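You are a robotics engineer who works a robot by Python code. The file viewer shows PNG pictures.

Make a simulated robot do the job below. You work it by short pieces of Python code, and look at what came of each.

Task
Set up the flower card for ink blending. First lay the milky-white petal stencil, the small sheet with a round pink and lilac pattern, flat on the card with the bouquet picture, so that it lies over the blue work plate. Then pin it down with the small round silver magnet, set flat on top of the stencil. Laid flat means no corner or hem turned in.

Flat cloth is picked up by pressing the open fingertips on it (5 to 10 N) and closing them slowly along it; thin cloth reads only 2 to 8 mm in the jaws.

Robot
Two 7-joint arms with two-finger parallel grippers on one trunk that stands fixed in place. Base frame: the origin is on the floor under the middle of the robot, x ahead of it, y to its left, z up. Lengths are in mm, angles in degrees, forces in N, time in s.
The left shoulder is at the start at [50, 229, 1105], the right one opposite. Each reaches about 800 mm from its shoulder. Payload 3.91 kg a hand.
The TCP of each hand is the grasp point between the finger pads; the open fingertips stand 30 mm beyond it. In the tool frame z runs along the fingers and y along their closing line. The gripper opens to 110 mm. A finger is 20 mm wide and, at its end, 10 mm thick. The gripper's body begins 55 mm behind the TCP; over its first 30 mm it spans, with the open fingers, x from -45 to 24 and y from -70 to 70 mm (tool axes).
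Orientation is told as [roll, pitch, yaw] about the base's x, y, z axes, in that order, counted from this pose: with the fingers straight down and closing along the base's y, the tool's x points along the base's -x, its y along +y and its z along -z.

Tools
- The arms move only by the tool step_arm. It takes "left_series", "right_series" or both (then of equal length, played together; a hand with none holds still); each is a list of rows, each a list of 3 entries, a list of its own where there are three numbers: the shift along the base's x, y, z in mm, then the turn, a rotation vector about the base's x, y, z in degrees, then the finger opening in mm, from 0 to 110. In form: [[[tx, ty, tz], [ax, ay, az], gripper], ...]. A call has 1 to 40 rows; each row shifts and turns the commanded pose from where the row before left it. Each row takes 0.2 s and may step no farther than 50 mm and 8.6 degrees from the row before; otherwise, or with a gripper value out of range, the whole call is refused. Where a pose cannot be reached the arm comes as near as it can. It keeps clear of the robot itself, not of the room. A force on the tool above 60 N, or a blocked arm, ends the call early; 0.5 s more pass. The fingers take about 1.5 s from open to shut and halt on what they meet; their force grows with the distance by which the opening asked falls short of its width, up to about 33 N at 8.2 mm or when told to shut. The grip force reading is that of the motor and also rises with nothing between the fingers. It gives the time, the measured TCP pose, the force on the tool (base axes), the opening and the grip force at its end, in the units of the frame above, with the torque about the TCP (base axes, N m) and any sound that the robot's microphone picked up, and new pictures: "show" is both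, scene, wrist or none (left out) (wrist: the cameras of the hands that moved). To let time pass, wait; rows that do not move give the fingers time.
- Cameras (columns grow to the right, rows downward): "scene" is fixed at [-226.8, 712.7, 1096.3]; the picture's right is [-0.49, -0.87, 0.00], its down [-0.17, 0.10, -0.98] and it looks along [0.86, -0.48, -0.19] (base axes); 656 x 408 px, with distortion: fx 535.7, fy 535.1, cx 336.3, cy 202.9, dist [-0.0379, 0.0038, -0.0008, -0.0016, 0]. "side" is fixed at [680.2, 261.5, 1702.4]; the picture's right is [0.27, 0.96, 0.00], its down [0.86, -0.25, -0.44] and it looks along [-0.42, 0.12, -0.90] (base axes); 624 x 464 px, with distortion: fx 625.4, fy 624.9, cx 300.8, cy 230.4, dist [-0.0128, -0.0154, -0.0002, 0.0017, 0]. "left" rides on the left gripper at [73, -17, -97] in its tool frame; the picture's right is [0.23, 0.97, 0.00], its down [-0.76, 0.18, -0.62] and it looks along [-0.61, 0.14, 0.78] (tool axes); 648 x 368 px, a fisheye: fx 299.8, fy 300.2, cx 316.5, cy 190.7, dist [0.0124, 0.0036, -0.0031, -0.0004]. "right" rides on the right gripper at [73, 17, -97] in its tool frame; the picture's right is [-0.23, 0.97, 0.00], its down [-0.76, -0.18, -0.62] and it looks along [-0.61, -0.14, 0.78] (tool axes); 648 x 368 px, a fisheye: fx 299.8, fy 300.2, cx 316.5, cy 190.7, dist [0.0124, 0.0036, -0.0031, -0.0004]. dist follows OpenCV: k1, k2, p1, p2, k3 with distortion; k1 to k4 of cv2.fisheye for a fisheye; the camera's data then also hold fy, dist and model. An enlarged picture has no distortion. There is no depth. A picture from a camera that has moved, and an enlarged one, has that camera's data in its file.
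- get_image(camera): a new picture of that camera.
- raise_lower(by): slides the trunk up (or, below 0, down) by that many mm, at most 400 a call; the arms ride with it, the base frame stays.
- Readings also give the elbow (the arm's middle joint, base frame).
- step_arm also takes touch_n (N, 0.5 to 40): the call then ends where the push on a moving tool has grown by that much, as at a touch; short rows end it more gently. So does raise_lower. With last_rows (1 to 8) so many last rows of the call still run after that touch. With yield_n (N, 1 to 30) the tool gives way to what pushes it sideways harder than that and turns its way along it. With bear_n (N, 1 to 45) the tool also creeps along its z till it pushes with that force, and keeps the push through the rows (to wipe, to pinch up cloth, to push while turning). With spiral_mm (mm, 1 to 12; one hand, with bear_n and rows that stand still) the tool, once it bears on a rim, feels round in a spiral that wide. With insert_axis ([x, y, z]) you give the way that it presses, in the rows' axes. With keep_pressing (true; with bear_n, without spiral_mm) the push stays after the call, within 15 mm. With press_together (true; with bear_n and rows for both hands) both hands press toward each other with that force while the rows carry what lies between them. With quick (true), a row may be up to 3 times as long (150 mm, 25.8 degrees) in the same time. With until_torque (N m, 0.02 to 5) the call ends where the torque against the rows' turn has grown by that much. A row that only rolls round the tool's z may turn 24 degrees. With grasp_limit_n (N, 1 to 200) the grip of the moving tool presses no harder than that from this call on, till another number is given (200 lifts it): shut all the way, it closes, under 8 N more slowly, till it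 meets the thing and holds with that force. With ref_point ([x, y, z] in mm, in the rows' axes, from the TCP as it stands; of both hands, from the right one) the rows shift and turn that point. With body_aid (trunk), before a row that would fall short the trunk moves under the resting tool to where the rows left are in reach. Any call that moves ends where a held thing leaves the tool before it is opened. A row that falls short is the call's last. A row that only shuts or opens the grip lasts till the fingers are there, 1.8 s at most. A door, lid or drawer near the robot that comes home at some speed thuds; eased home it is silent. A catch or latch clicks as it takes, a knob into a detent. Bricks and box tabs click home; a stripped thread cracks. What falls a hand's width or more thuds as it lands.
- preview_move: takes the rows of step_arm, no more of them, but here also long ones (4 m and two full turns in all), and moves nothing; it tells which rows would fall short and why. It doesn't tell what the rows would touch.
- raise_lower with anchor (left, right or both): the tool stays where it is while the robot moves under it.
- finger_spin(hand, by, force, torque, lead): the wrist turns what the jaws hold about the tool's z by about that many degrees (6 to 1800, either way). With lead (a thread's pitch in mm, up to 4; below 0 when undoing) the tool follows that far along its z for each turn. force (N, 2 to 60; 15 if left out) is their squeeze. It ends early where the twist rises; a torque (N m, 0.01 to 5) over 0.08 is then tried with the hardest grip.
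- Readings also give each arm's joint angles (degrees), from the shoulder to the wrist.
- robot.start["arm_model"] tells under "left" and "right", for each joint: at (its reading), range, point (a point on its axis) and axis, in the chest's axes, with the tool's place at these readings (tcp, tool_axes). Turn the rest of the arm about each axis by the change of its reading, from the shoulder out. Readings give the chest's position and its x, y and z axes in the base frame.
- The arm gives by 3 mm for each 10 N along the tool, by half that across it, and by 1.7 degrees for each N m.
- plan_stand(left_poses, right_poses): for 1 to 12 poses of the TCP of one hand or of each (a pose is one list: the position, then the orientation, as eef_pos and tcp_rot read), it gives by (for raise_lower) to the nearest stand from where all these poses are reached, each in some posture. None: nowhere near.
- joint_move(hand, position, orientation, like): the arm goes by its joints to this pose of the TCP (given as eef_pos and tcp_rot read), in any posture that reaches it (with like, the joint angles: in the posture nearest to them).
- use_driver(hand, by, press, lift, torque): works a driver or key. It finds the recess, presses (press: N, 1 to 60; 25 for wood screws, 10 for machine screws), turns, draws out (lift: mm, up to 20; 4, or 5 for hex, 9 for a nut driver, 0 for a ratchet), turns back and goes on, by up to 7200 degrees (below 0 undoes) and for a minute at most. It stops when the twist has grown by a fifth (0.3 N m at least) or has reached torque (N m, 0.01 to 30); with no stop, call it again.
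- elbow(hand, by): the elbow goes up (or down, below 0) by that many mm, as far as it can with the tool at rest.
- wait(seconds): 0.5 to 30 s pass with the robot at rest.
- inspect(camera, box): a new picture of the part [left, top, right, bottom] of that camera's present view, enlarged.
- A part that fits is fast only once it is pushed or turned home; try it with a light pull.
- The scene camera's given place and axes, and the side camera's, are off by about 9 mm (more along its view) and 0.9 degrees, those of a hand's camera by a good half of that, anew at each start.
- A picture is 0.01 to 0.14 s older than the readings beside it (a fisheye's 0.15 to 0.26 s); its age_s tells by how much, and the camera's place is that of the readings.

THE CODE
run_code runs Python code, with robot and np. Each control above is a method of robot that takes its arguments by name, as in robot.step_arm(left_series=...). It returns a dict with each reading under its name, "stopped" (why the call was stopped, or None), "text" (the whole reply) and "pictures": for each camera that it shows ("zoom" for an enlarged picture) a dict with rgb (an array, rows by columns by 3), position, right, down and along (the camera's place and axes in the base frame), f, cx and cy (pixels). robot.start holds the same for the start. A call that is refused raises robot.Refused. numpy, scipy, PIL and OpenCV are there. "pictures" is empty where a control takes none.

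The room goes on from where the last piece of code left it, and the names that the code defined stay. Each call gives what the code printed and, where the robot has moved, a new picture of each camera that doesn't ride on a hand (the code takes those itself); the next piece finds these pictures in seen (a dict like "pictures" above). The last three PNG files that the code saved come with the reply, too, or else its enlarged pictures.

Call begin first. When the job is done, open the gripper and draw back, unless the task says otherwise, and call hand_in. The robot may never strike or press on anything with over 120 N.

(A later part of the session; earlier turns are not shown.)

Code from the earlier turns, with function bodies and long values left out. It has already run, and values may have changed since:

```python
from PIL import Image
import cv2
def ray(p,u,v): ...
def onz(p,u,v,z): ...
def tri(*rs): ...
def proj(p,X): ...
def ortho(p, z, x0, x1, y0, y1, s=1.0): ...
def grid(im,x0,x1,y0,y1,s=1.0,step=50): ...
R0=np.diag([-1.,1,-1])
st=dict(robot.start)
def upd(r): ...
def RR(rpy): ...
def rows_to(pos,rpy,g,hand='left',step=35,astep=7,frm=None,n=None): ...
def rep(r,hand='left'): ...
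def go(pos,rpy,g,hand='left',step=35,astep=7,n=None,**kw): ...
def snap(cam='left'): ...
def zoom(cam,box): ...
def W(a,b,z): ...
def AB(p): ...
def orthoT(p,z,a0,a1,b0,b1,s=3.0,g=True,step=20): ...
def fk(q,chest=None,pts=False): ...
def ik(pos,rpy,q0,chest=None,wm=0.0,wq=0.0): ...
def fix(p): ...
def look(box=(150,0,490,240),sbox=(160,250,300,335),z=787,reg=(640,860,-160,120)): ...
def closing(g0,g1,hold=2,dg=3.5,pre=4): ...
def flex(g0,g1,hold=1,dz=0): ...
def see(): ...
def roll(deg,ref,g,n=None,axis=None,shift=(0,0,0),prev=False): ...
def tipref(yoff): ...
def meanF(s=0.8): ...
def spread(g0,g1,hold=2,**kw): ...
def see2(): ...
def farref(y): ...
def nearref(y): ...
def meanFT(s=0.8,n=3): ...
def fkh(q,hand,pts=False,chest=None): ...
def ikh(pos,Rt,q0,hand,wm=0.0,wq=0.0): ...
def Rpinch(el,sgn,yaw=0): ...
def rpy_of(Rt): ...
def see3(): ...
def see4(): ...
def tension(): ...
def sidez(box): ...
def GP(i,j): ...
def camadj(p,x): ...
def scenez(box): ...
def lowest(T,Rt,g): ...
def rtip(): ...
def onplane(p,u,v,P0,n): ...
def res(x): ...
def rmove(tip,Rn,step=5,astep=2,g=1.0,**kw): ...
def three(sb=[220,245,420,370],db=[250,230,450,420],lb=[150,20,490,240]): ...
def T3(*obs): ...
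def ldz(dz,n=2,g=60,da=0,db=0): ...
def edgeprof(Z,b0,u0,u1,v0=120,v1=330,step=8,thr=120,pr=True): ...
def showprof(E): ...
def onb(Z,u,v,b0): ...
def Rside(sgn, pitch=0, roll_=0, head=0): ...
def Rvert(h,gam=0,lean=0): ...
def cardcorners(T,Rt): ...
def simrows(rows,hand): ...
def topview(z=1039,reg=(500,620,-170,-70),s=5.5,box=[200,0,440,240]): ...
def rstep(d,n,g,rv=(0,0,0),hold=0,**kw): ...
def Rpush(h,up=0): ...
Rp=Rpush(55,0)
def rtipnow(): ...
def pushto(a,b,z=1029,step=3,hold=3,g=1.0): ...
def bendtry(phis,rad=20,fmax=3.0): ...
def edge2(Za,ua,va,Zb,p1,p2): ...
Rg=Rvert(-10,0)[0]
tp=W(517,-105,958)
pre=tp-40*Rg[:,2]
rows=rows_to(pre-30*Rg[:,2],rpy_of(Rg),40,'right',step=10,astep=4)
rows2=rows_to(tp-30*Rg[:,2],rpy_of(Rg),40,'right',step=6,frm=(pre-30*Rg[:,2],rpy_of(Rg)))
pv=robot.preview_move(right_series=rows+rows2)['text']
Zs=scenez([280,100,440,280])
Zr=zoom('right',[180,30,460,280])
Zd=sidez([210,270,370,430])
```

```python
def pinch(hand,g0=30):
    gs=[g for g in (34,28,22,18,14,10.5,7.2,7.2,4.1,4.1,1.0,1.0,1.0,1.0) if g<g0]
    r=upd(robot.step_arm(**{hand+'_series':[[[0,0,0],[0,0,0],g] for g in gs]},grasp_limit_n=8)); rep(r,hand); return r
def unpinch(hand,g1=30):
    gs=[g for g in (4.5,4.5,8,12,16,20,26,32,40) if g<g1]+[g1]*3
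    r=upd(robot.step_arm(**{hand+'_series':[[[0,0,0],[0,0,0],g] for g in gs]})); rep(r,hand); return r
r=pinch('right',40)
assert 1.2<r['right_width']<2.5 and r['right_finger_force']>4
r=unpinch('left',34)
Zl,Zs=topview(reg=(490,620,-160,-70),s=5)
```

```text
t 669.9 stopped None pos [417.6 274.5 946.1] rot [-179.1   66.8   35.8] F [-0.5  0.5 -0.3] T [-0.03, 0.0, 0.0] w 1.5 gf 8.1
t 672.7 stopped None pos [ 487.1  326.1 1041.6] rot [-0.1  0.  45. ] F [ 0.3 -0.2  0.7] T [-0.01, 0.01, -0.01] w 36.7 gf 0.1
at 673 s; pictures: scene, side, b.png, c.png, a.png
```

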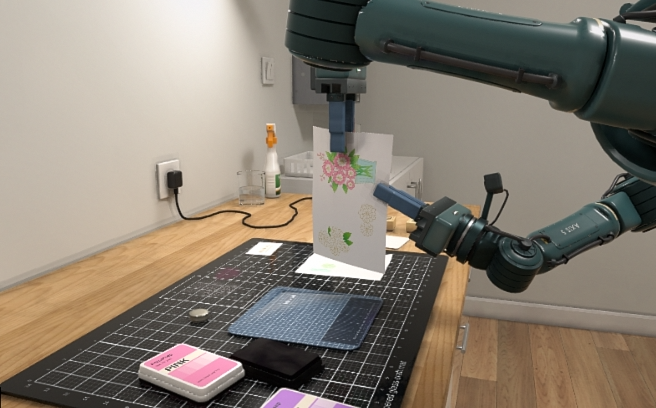

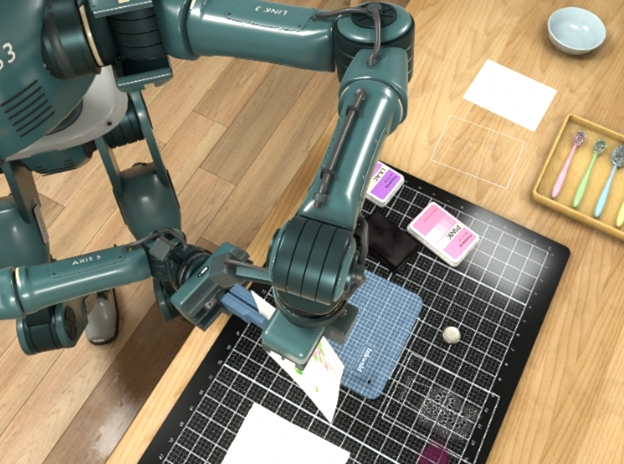

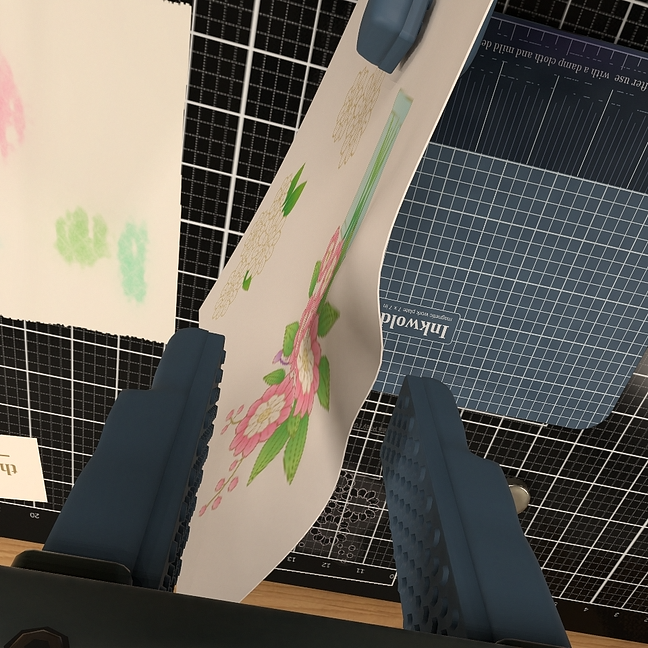

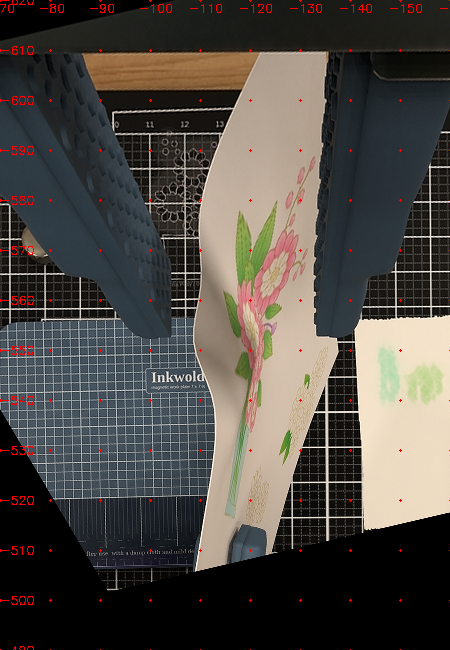

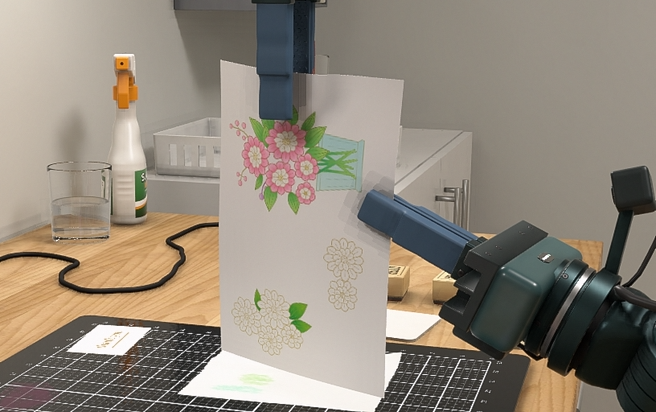

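```python
r=go(W(563.5,-111,1034),[0,0,43],30,step=3)
r=upd(robot.step_arm(left_series=[[[0,0,0],[0,0,0],30]]*3)); print(AB(r['left_eef_pos']))
d=W(563.5,-111,1034)-np.array(r['left_eef_pos'])
if np.linalg.norm(d)>1.3:
    r=upd(robot.step_arm(left_series=[[list(map(float,d)),[0,0,0],30]]+[[[0,0,0],[0,0,0],30]]*3)); print(AB(r['left_eef_pos']))
Zl,Zs=topview(z=1038,reg=(490,620,-160,-70),s=5)
```

```text
t 674.0 stopped None pos [ 477.5  318.2 1031.8] rot [ 0.  -0.1 43. ] F [ 0.2  0.5 -0.2] T [-0.02, -0.03, 0.03] w 30.6 gf 0.1
[ 562.8 -112.6 1031.8]
[ 564.  -110.6 1033.8]
at 676 s; pictures: scene, side, b.png, c.png, a.png
```

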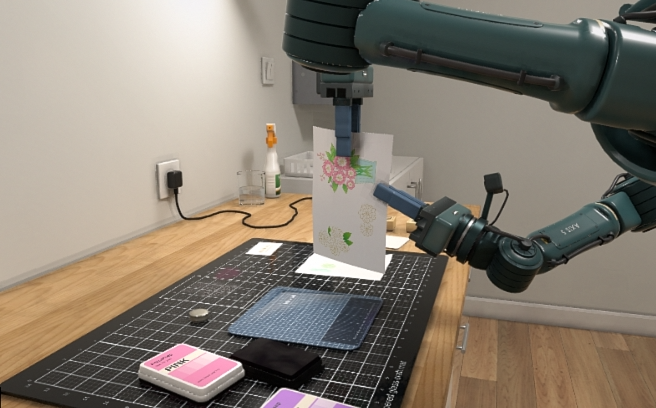

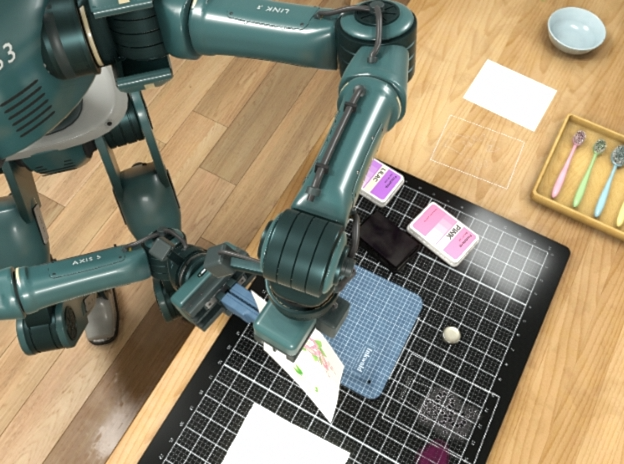

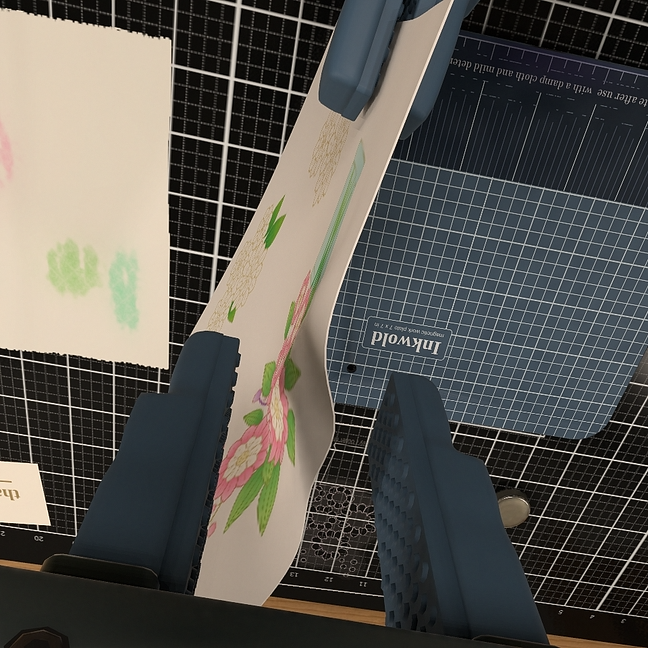

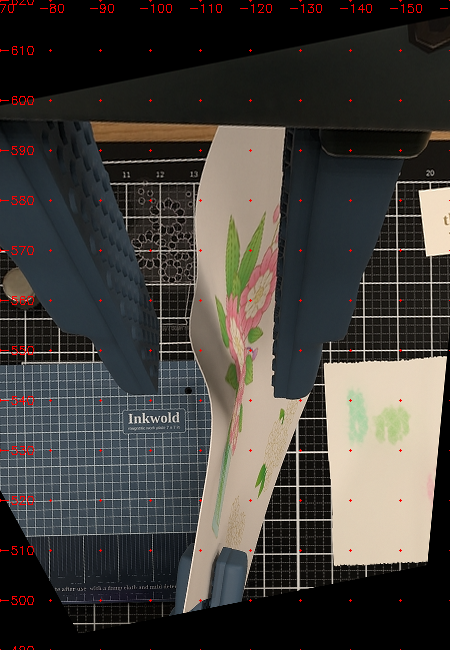

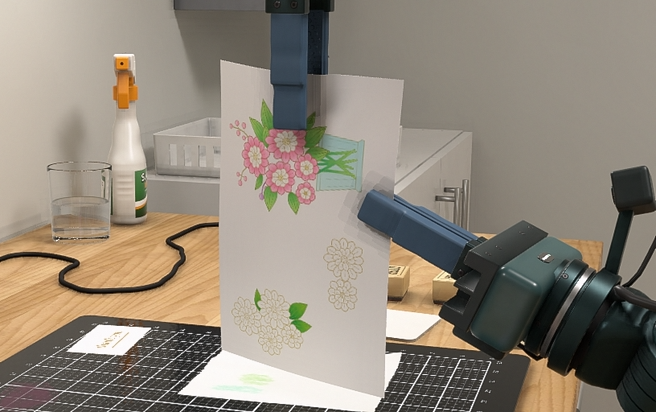

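```python
r=pinch('left',30)
assert 1.2<r['left_width']<2.6 and r['left_finger_force']>4
r=unpinch('right',56)
Rq=RR(st['right_tcp_rot']).as_matrix()@R0
r=rstep(-45*Rq[:,2],8,56,hold=3)
print(AB(st['left_eef_pos']))
Zl,Zs=topview(z=1039,reg=(490,600,-150,-70),s=5.5)
```

```text
t 679.7 stopped None pos [ 477.2  320.1 1034.2] rot [-0.1 -0.1 43.1] F [ 0.9 -0.1  0.4] T [0.0, -0.04, 0.0] w 1.6 gf 7.5
t 683.1 stopped None pos [417.5 274.4 946.1] rot [-179.1   66.8   35.7] F [ 0.2 -0.7 -0.3] T [-0.01, 0.02, 0.01] w 55.1 gf 0.1
None tip [476.1 -98.9 939.6] RF [-0.2 -0.   0.1] LF [ 0.3 -0.1  0.1] Lw 1.6
[ 563.7 -111.  1034.1]
at 685 s; pictures: scene, side, b.png, c.png, a.png
```

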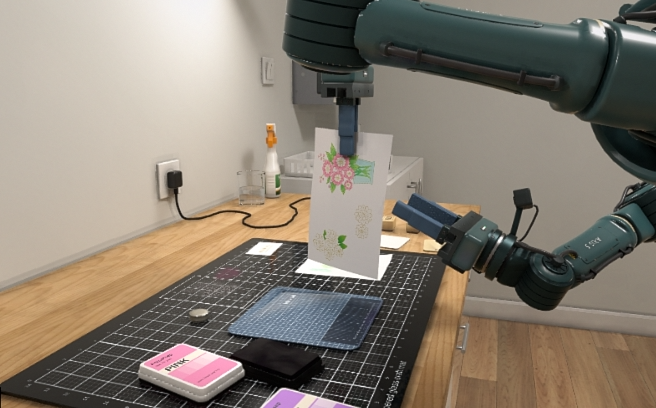

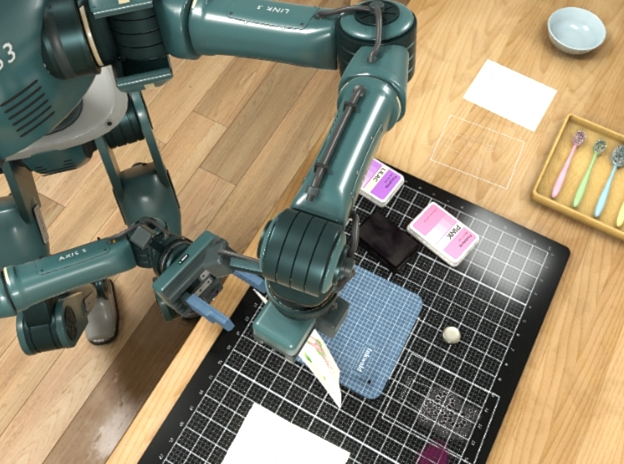

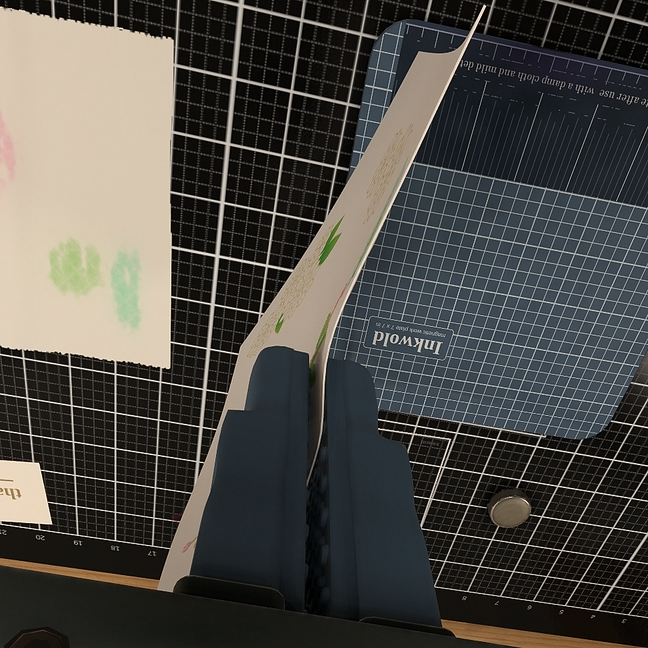

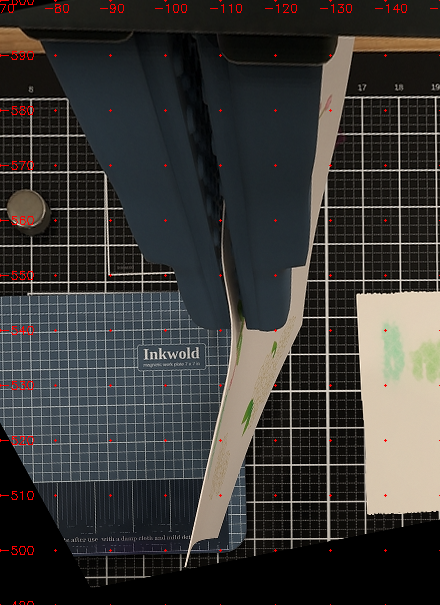

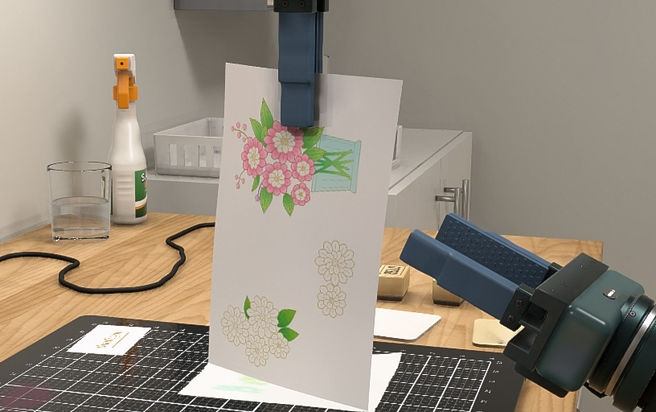

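```python
def rpath(wps,g,step=12,astep=5,run=True):
    frm=None; rows=[]
    for tp,Rm in wps:
        Tn=np.array(tp)-30*Rm[:,2]; e=rpy_of(Rm)
        rows+=rows_to(Tn,e,g,'right',step=step,astep=astep,frm=frm); frm=(Tn,e)
    pv=robot.preview_move(right_series=rows[:40])['text']
    if 'every' not in pv or len(rows)>40: print(len(rows),pv); return None
    r=upd(robot.step_arm(right_series=rows)); print(r['stopped'],AB(rtipnow()),r['right_joint angles'],'Lw',r['left_width']); return r
import warnings; warnings.filterwarnings('ignore')
r=rpath([(W(455,-170,975),Rpush(15,12)),(W(505,-165,1029),Rp)],1.0)
def bendtry(phis,V,rad=16,fmax=2.8,z=1028,reg=(490,580,-145,-65)):
    V=np.array(V,float)
    cf=lambda ph,rd: V+rd*np.array([-np.cos(np.radians(ph)),np.sin(np.radians(ph))])+np.array([-8.2,7.3])
    for ph in phis:
        c=cf(ph,rad); r=pushto(c[0],c[1],z,step=2.5)
        if r['stopped'] or np.linalg.norm(r['right_mean force'])>fmax: break
    Zl=fix(zoom('left',[200,0,440,240])); A=orthoT(Zl,1039,*reg,s=5,step=10); Zs=scenez([280,100,440,280])
    for ph in [p for p in (20,0) if p<phis[-1]-8]:
        c=cf(ph,rad+1); pushto(c[0],c[1],z,step=4,hold=0)
    pushto(V[0]-27,V[1]-26,z,step=5,hold=5)
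    Zl2=fix(zoom('left',[200,0,440,240])); B=orthoT(Zl2,1039,*reg,s=5,step=10); Zs2=scenez([280,100,440,280])
    Image.fromarray(np.hstack([A,B])).save('c.png'); Image.fromarray(Zs['rgb']).save('a.png'); Image.fromarray(Zs2['rgb']).save('b.png')
    return Zl,Zl2
if r and not r['stopped']:
    pushto(527,-135,1028,step=6,hold=6); print(st['right_width'])
    _=bendtry([-30,0,12,24],(553,-110.5))
```

```text
None [ 505.8 -163.  1028.2] [101.4, -2.6, -125.4, 66.3, -125.8, -48.3, 52.7] Lw 1.6
None tip [ 525.3 -135.1 1029.2] RF [ 0.5 -0.1 -0.1] LF [ 0.  -0.2  0. ] Lw 1.6
0.1
None tip [ 530.8 -111.7 1027. ] RF [-0.   0.2  0.1] LF [ 0.5 -0.1  0.2] Lw 1.6
None tip [ 529.1 -104.2 1026.7] RF [ 0.2 -0.1  0.1] LF [0.3 0.5 0.1] Lw 1.6
None tip [ 529.4  -99.1 1028.6] RF [-0.5 -0.6 -0.3] LF [0.2 0.4 0.1] Lw 1.6
None tip [ 530.1  -96.  1029.5] RF [-0.5 -0.9  0.5] LF [ 0.3  1.2 -0.1] Lw 1.6
None tip [ 527.3 -103.3 1027.1]  Lw 1.6
None tip [ 526.9 -135.4 1027.5] RF [-0.  -0.2 -0.4] LF [-0.1  0.1  0.2] Lw 1.6
at 702 s; pictures: scene, side, c.png, a.png, b.png
```

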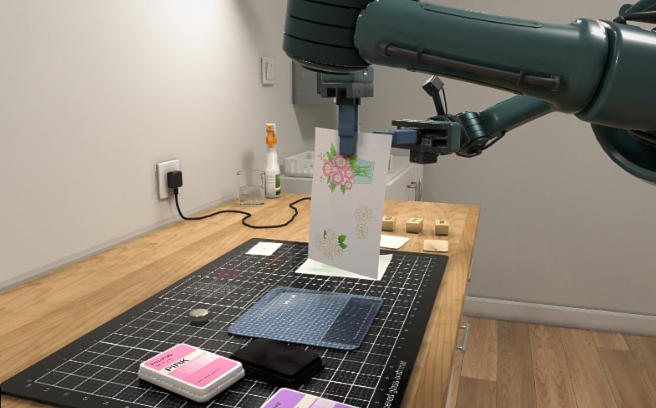

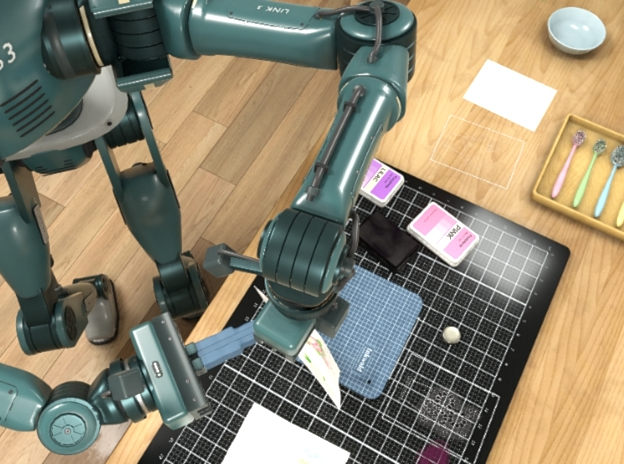

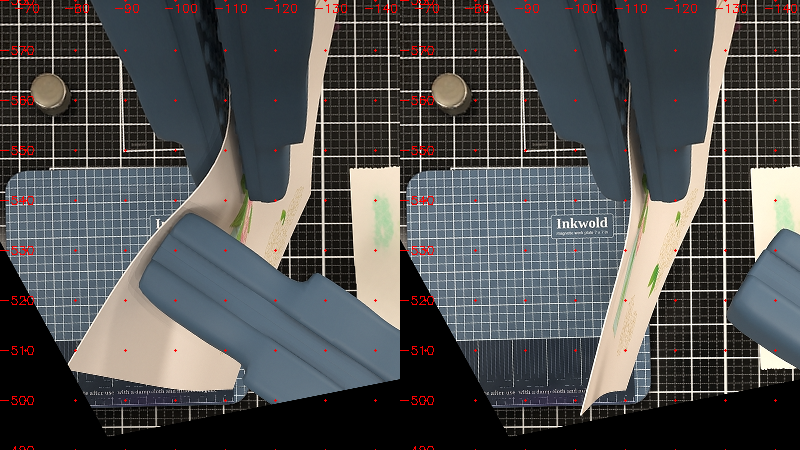

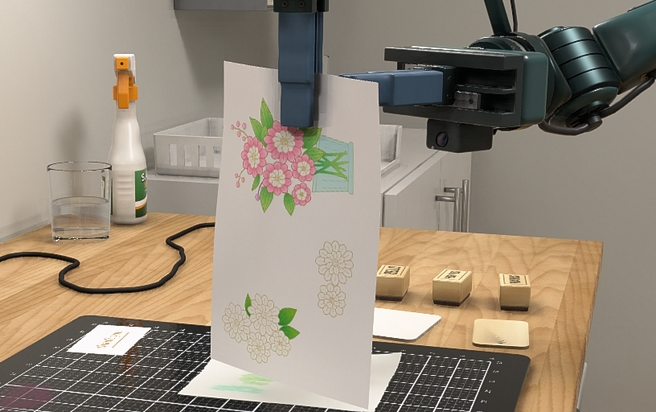

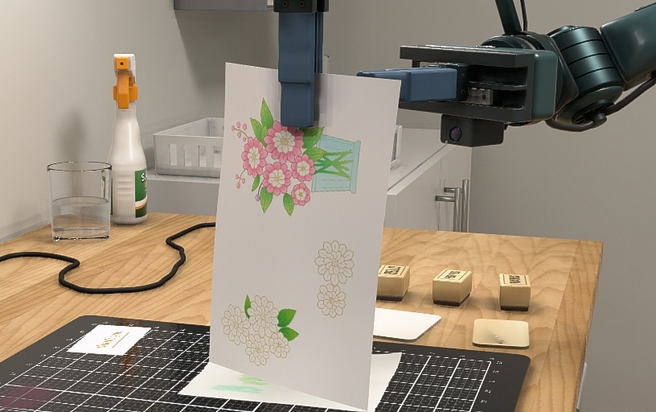

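```python
pushto(512,-157,1028,step=6,hold=0)
rows=[[[0,0,0],[0,0,-5.0],1.0]]*14
print(robot.preview_move(left_series=rows)['text'])
r=upd(robot.step_arm(left_series=rows+[[[0,0,0],[0,0,0],1.0]]*3)); rep(r); print(AB(r['left_eef_pos']),r['left_joint angles'])
Zs=scenez([280,100,440,280]); Zr=zoom('right',[180,0,460,240]); Zd=sidez([220,280,360,420])
Image.fromarray(Zs['rgb']).save('a.png');Image.fromarray(Zr['rgb']).save('b.png');Image.fromarray(Zd['rgb']).save('c.png')
```

```text
None tip [ 510.9 -159.5 1028.4]  Lw 1.6
every row is in reach
t 706.3 stopped None pos [ 477.7  320.3 1032.6] rot [  0.    0.  -27.2] F [ 0.1 -0.7  0. ] T [0.0, 0.01, 0.04] w 1.5 gf 6.9
[ 564.3 -111.3 1032.6] [104.0, 56.7, -88.1, 92.1, 98.3, -103.3, 9.4]
at 706 s; pictures: scene, side, a.png, b.png, c.png
```

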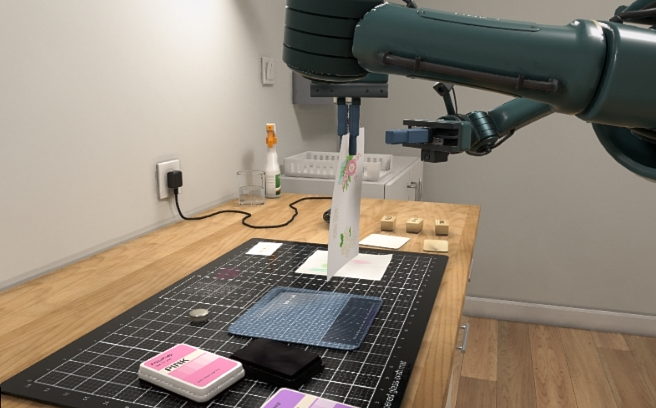

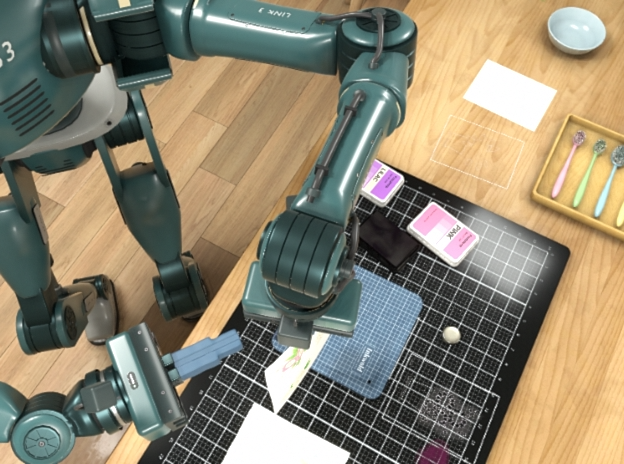

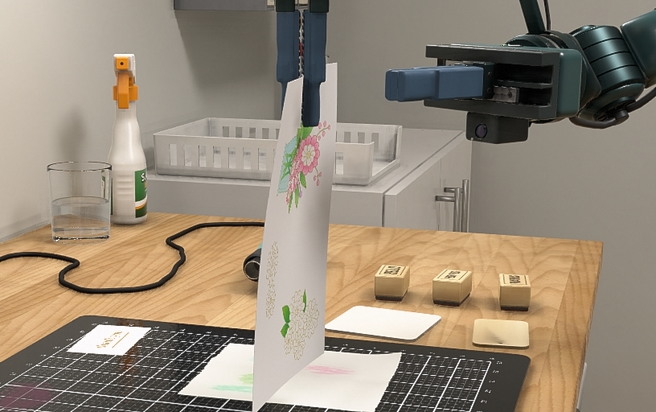

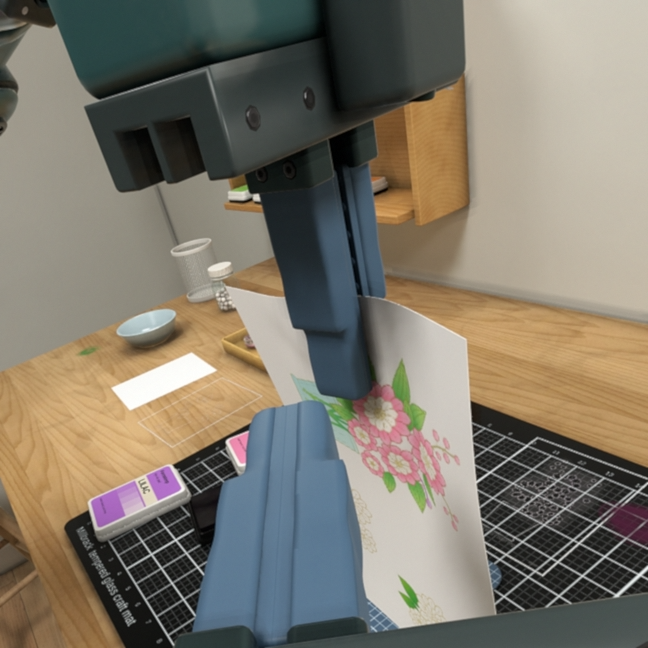

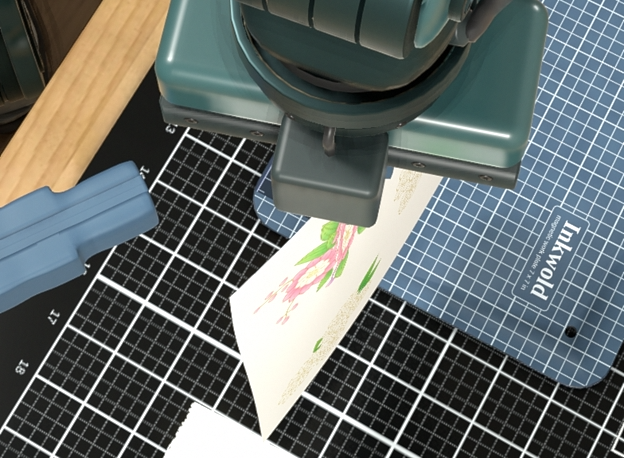

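```python
def Lframe():
    T=np.array(st['left_eef_pos']); R=RR(st['left_tcp_rot']).as_matrix()@R0
    return T,-R[:,0],R[:,1]   # far direction, underside normal
TL,uf,un=Lframe(); print(AB(uf),AB(un))
def inL(X): 
    TL,uf,un=Lframe(); d=np.array(X)-TL; return np.round([d@uf,d@un,X[2]],1)
x,e=tri(ray(Zs,337,63),ray(Zd,231,298)); print('fT',AB(x),inL(x),e); zf=x[2]
x2,e=tri(ray(Zs,337,63),ray(Zd,231,298),ray(Zr,467,339)); print(AB(x2),e, AB(onz(Zr,467,339,zf)))
x,e=tri(ray(Zs,324,352),ray(Zd,265,440)); print('fB',AB(x),inL(x),e)
for uv in ((231,298),(250,279),(270,259),(290,238),(308,218)): print(inL(onz(Zd,*uv,zf-0.5)))
for uv in ((467,339),(440,325),(410,309),(385,299),(360,296)): print('r',inL(onz(Zr,*uv,zf-1)))
```

```text
[ 0.3 -1.  -0. ] [1.  0.3 0. ]
fT [ 554.9 -178.4 1041.1] [  61.   -29.4 1041.1] [0.46460687517740384, 0.4646068751774995]
[ 553.1 -176.6 1038.4] [3.018098568020514, 2.1096255027317468, 3.7048856231580753] [ 542.6 -183.4 1041.1]
fB [ 562.3 -184.   827.5] [ 68.6 -24.1 827.5] [0.19445147611079314, 0.19445147611081454]
[  61.   -29.  1040.6]
[  53.7  -24.3 1040.6]
[  45.9  -19.3 1040.6]
[  37.8  -14.3 1040.6]
[  30.    -9.8 1040.6]
r [  61.   -40.7 1040.1]
r [  50.4  -34.2 1040.1]
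r [  36.4  -25.5 1040.1]
r [  24.2  -19.3 1040.1]
r [  13.9  -17.8 1040.1]
at 706 s; pictures: none, as the robot has not moved
```

```python
def pushL(s,n,z=1029,**kw):
    TL,uf,un=Lframe(); X=AB(TL+s*uf+n*un); return pushto(X[0],X[1],z,**kw)
def farprof(Zd,z=1040.5):
    TL,uf,un=Lframe()
    ss=np.arange(85,-5,-0.2); nn=np.arange(-45,50,0.2)
    S,N=np.meshgrid(ss,nn,indexing='ij')
    P=TL[None]+S.reshape(-1,1)*uf+N.reshape(-1,1)*un; P[:,2]=z
    uv=proj(Zd,P).astype(np.float32).reshape(len(ss),len(nn),2)
    im=cv2.remap(np.ascontiguousarray(Zd['rgb']),uv[...,0],uv[...,1],cv2.INTER_CUBIC)
    for s in range(0,81,10):
        for n in range(-40,50,10): cv2.circle(im,(int((n+45)*5),int((85-s)*5)),1,(255,0,0),-1)
        cv2.putText(im,str(s),(0,int((85-s)*5)+4),0,0.4,(255,0,0),1)
    for n in range(-40,50,10): cv2.putText(im,str(n),(int((n+45)*5)-8,10),0,0.4,(255,0,0),1)
    return im
def bendfar(phis,s0=14,rad=16,fmax=2.8):
    cf=lambda ph,rd: np.array([s0,0])+rd*np.array([np.cos(np.radians(ph)),np.sin(np.radians(ph))])+np.array([6.7,6.7])
    for ph in phis:
        r=pushL(*cf(ph,rad),step=2.5)
        if r['stopped'] or np.linalg.norm(r['right_mean force'])>fmax: break
    A=farprof(sidez([220,280,360,420])); Zr=zoom('right',[180,0,460,240])
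    for ph in [p for p in (20,0) if p<phis[-1]-8]: pushL(*cf(ph,rad+1),step=4,hold=0)
    pushL(40,-35,step=5,hold=5)
    B=farprof(sidez([220,280,360,420])); Zr2=zoom('right',[180,0,460,240])
    Image.fromarray(np.hstack([A,B])).save('c.png'); Image.fromarray(Zr['rgb']).save('a.png'); Image.fromarray(Zr2['rgb']).save('b.png')
print(inL(rtipnow()))
pushL(38,-36,step=5)
bendfar([-50,-20,0,15,28])
```

```text
[  28.2  -65.3 1027.4]
None tip [ 543.1 -157.6 1030.2] RF [-0.1 -0.1  0. ] LF [-0.3 -0.2 -0.3] Lw 1.5
None tip [ 569.4 -143.  1029. ] RF [-0.3 -0.6  0.2] LF [ 0.4  0.2 -0.1] Lw 1.6
None tip [ 574.7 -144.3 1028.4] RF [-0.9 -0.1 -0.1] LF [ 0.9  0.2 -0.3] Lw 1.5
None tip [ 582.2 -145.1 1029.6] RF [-0.7 -0.7  0.2] LF [0.8 0.3 0.3] Lw 1.5
None tip [ 585.4 -140.7 1027.8] RF [-0.6 -0.4  0.7] LF [0.4 0.4 0. ] Lw 1.5
None tip [ 588.5 -141.1 1031. ] RF [-0.4 -0.1 -0. ] LF [0.2 0.3 0.1] Lw 1.5
None tip [ 582.1 -145.1 1028. ]  Lw 1.5
None tip [ 544.2 -159.1 1028.9] RF [-0.   0.1  0.2] LF [-0.2 -0.2 -0.3] Lw 1.5
at 720 s; pictures: scene, side, c.png, a.png, b.png
```

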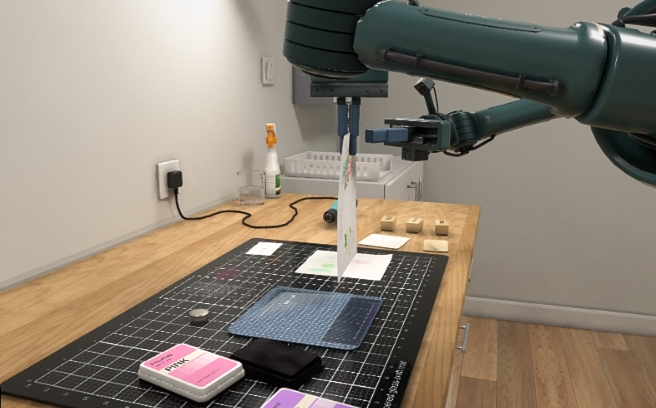

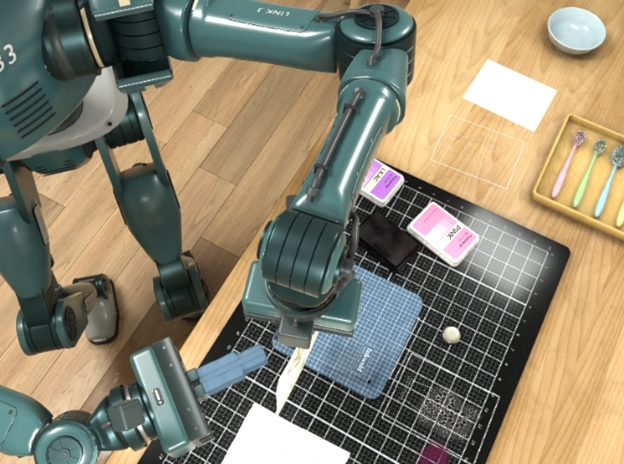

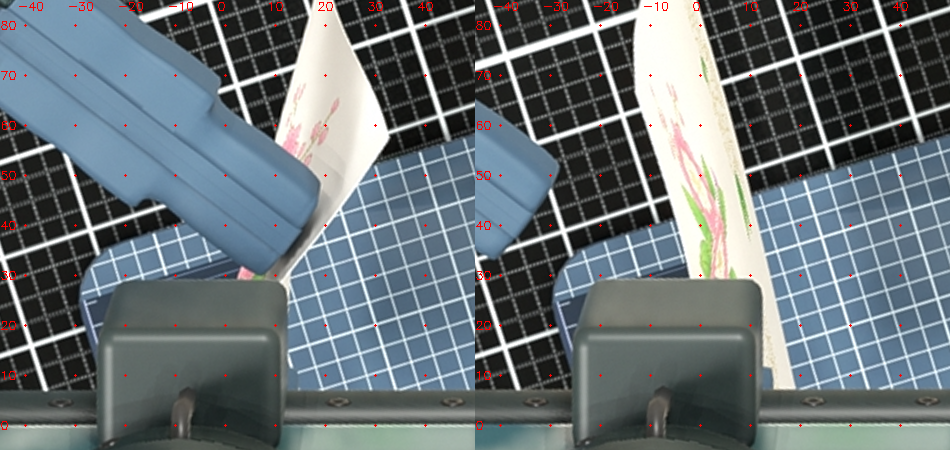

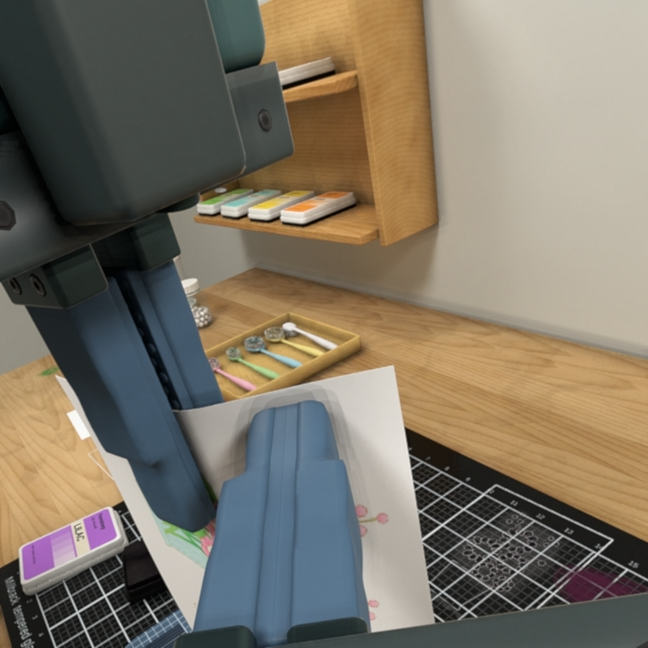

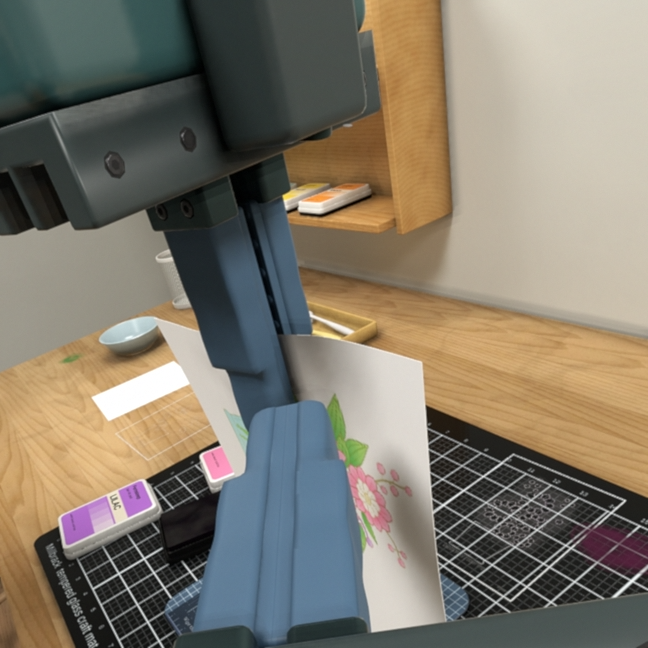

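```python
pushto(500,-195,1020,step=10,hold=0,g=30)
r=rpath([(W(440,-190,965),Rvert(15,0)[0])],44)
rows=[[[0,0,0],[0,0,5.0],1.0]]*17
r=upd(robot.step_arm(left_series=rows+[[[0,0,0],[0,0,0],1.0]]*3)); rep(r); print(AB(r['left_eef_pos']),r['left_joint angles'])
Zs=scenez([280,100,440,290]); Zl=fix(zoom('left',[200,0,440,240])); Zd=sidez([210,270,370,430])
Image.fromarray(Zs['rgb']).save('a.png');Image.fromarray(Zl['rgb']).save('b.png');Image.fromarray(Zd['rgb']).save('c.png')
```

```text
None tip [ 499.2 -195.  1019.6]  Lw 1.5
None [ 441.8 -192.   966.2] [27.4, 8.5, -60.0, 96.3, -139.7, -11.4, -12.6] Lw 1.5
t 728.6 stopped None pos [ 477.7  320.5 1032.5] rot [ 0.3  0.  57.8] F [-0.2  0.1  0.1] T [0.0, -0.01, -0.05] w 1.7 gf 6.2
[ 564.4 -111.2 1032.5] [108.9, 56.5, -94.4, 91.8, 100.9, -101.1, 93.7]
at 729 s; pictures: scene, side, a.png, b.png, c.png
```

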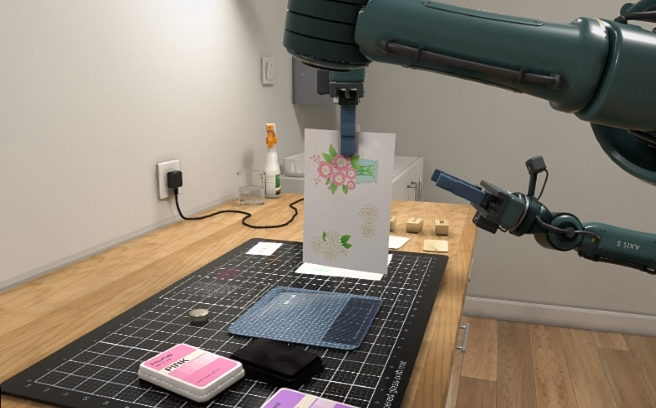

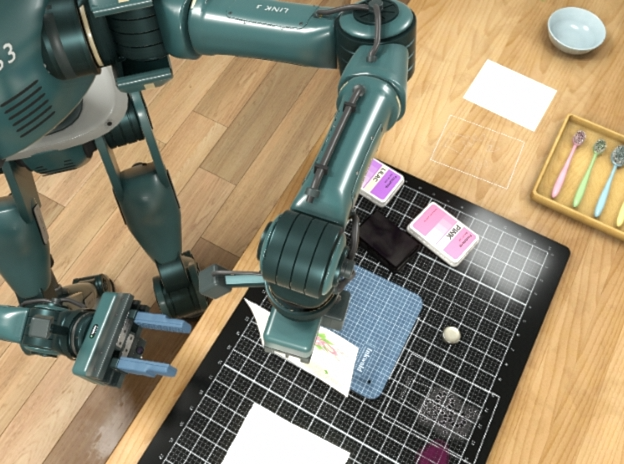

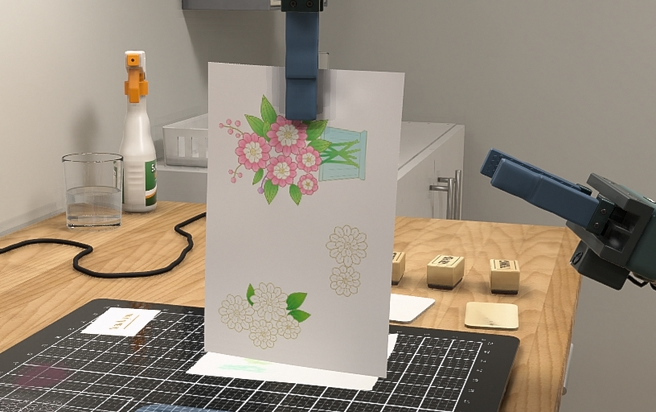

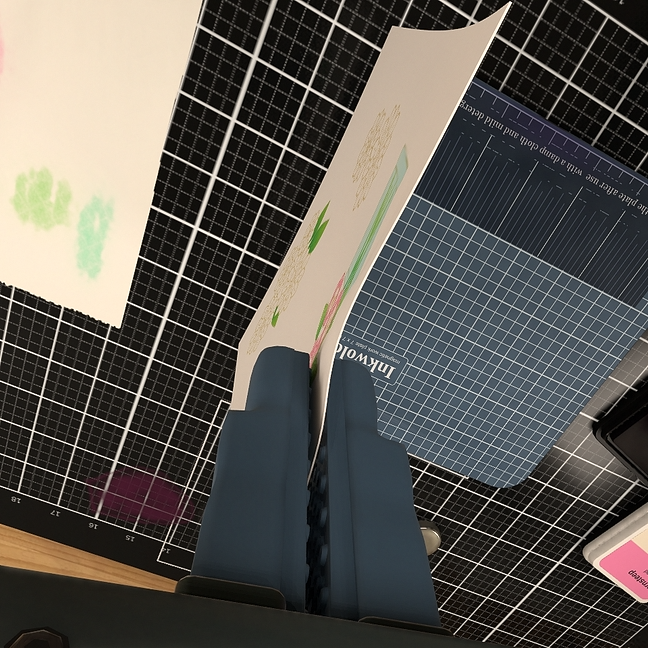

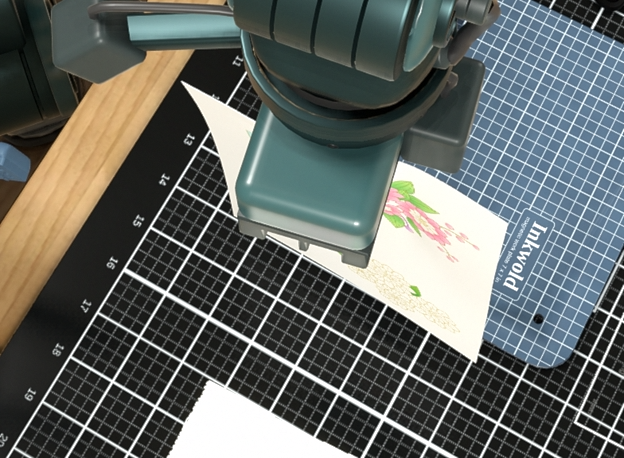

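```python
nT,_=tri(ray(Zs,405,73),ray(Zd,182,81),ray(Zl,511,3)); nB,_=tri(ray(Zs,386,377),ray(Zl,392,27)); fT,_=tri(ray(Zs,208,62),ray(Zd,506,222)); fB,_=tri(ray(Zs,203,351),ray(Zd,476,362))
for n_,x in (('nT',nT),('nB',nB),('fT',fT),('fB',fB)): print(n_,AB(x))
print('near edge',AB(edge2(Zs,397,190,Zl,(440,33),(470,24))), 'vase',T3((Zs,365,180),(Zl,405,146)))
```

```text
nT [ 493.4 -118.8 1037.3]
nB [ 498.  -109.   823.4]
fT [ 629.9 -108.  1041.9]
fB [ 637.2 -114.6  826.9]
near edge [ 492.6 -106.3  958.8] vase (array([ 517.3, -109.9,  964. ]), array([1.4, 1.4]))
at 729 s; pictures: none, as the robot has not moved
```

```python
Rg=Rvert(0,0)[0]; tp=W(515,-111,957)
r=rpath([(tp-45*Rg[:,2],Rg)],44); assert r and not r['stopped']
r=rpath([(tp,Rg)],44,step=6); assert r and not r['stopped']
Zr=zoom('right',[180,30,460,280]); Image.fromarray(Zr['rgb']).save('b.png')
Zs=scenez([280,100,440,290]); Image.fromarray(Zs['rgb']).save('a.png')
```

```text
None [ 471.  -109.3  937.9] [23.8, -7.0, -72.0, 84.8, -101.2, -31.9, -66.4] Lw 1.7
None [ 515.6 -111.3  958.1] [31.1, -12.6, -72.0, 76.3, -96.6, -32.1, -65.6] Lw 1.7
at 734 s; pictures: scene, side, b.png, a.png
```

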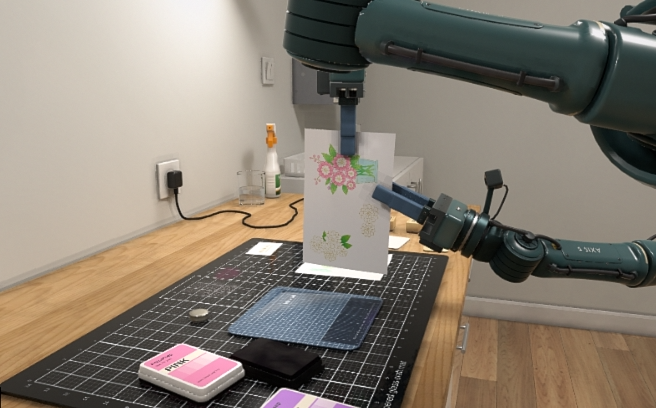

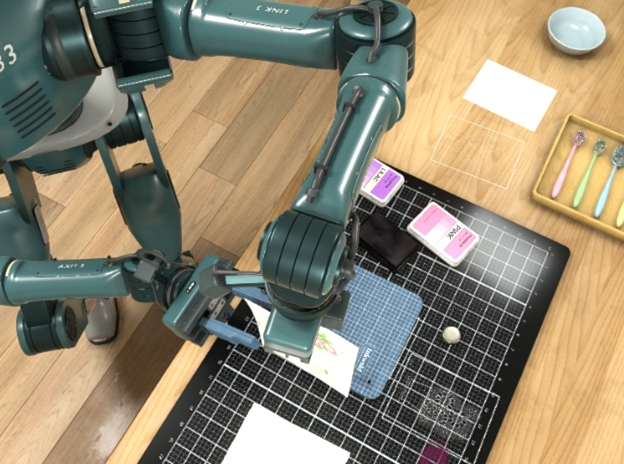

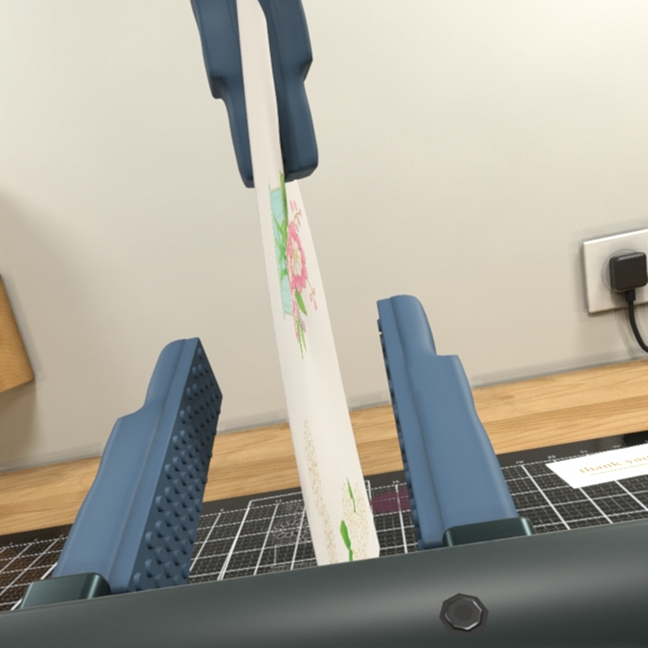

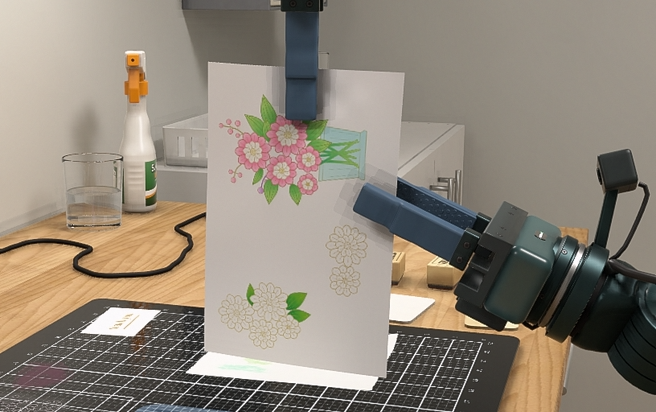

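```python
r=pinch('right',44)
assert 1.2<r['right_width']<2.5 and r['right_finger_force']>4
r=unpinch('left',40)
r=go(W(552,-104,1082),[0,0,45],60,step=8,astep=4)
def wholeedge(reg=(485,645,-145,-75)):
    P=fix(snap()); Zl=fix(zoom('left',[200,0,440,260])); Image.fromarray(Zl['rgb']).save('b.png')
    Image.fromarray(orthoT(Zl,1039,*reg,s=5,step=10)).save('c.png')
    Zs=scenez([296,115,404,200]); im=Zs['rgb'].astype(float); Image.fromarray(np.clip((im-90)*2.4,0,255).astype(np.uint8)).save('a.png')
    return Zl,Zs
Zl,Zs=wholeedge()
```

```text
t 738.1 stopped None pos [423.9 266.5 946.3] rot [179.6  66.6  44.5] F [-0.3 -0.1 -0.2] T [0.0, -0.02, 0.03] w 1.7 gf 19.1
t 741.1 stopped None pos [ 477.8  320.6 1032.6] rot [ 0.1  0.  57.9] F [-0.1 -0.8  0.4] T [0.0, -0.01, -0.02] w 39.9 gf 0.1
t 742.9 stopped None pos [ 463.   318.2 1083.4] rot [-0.1  0.  44.9] F [ 0.8  0.8 -0.6] T [0.0, 0.01, -0.03] w 60.0 gf 0.1
at 743 s; pictures: scene, side, b.png, c.png, a.png
```

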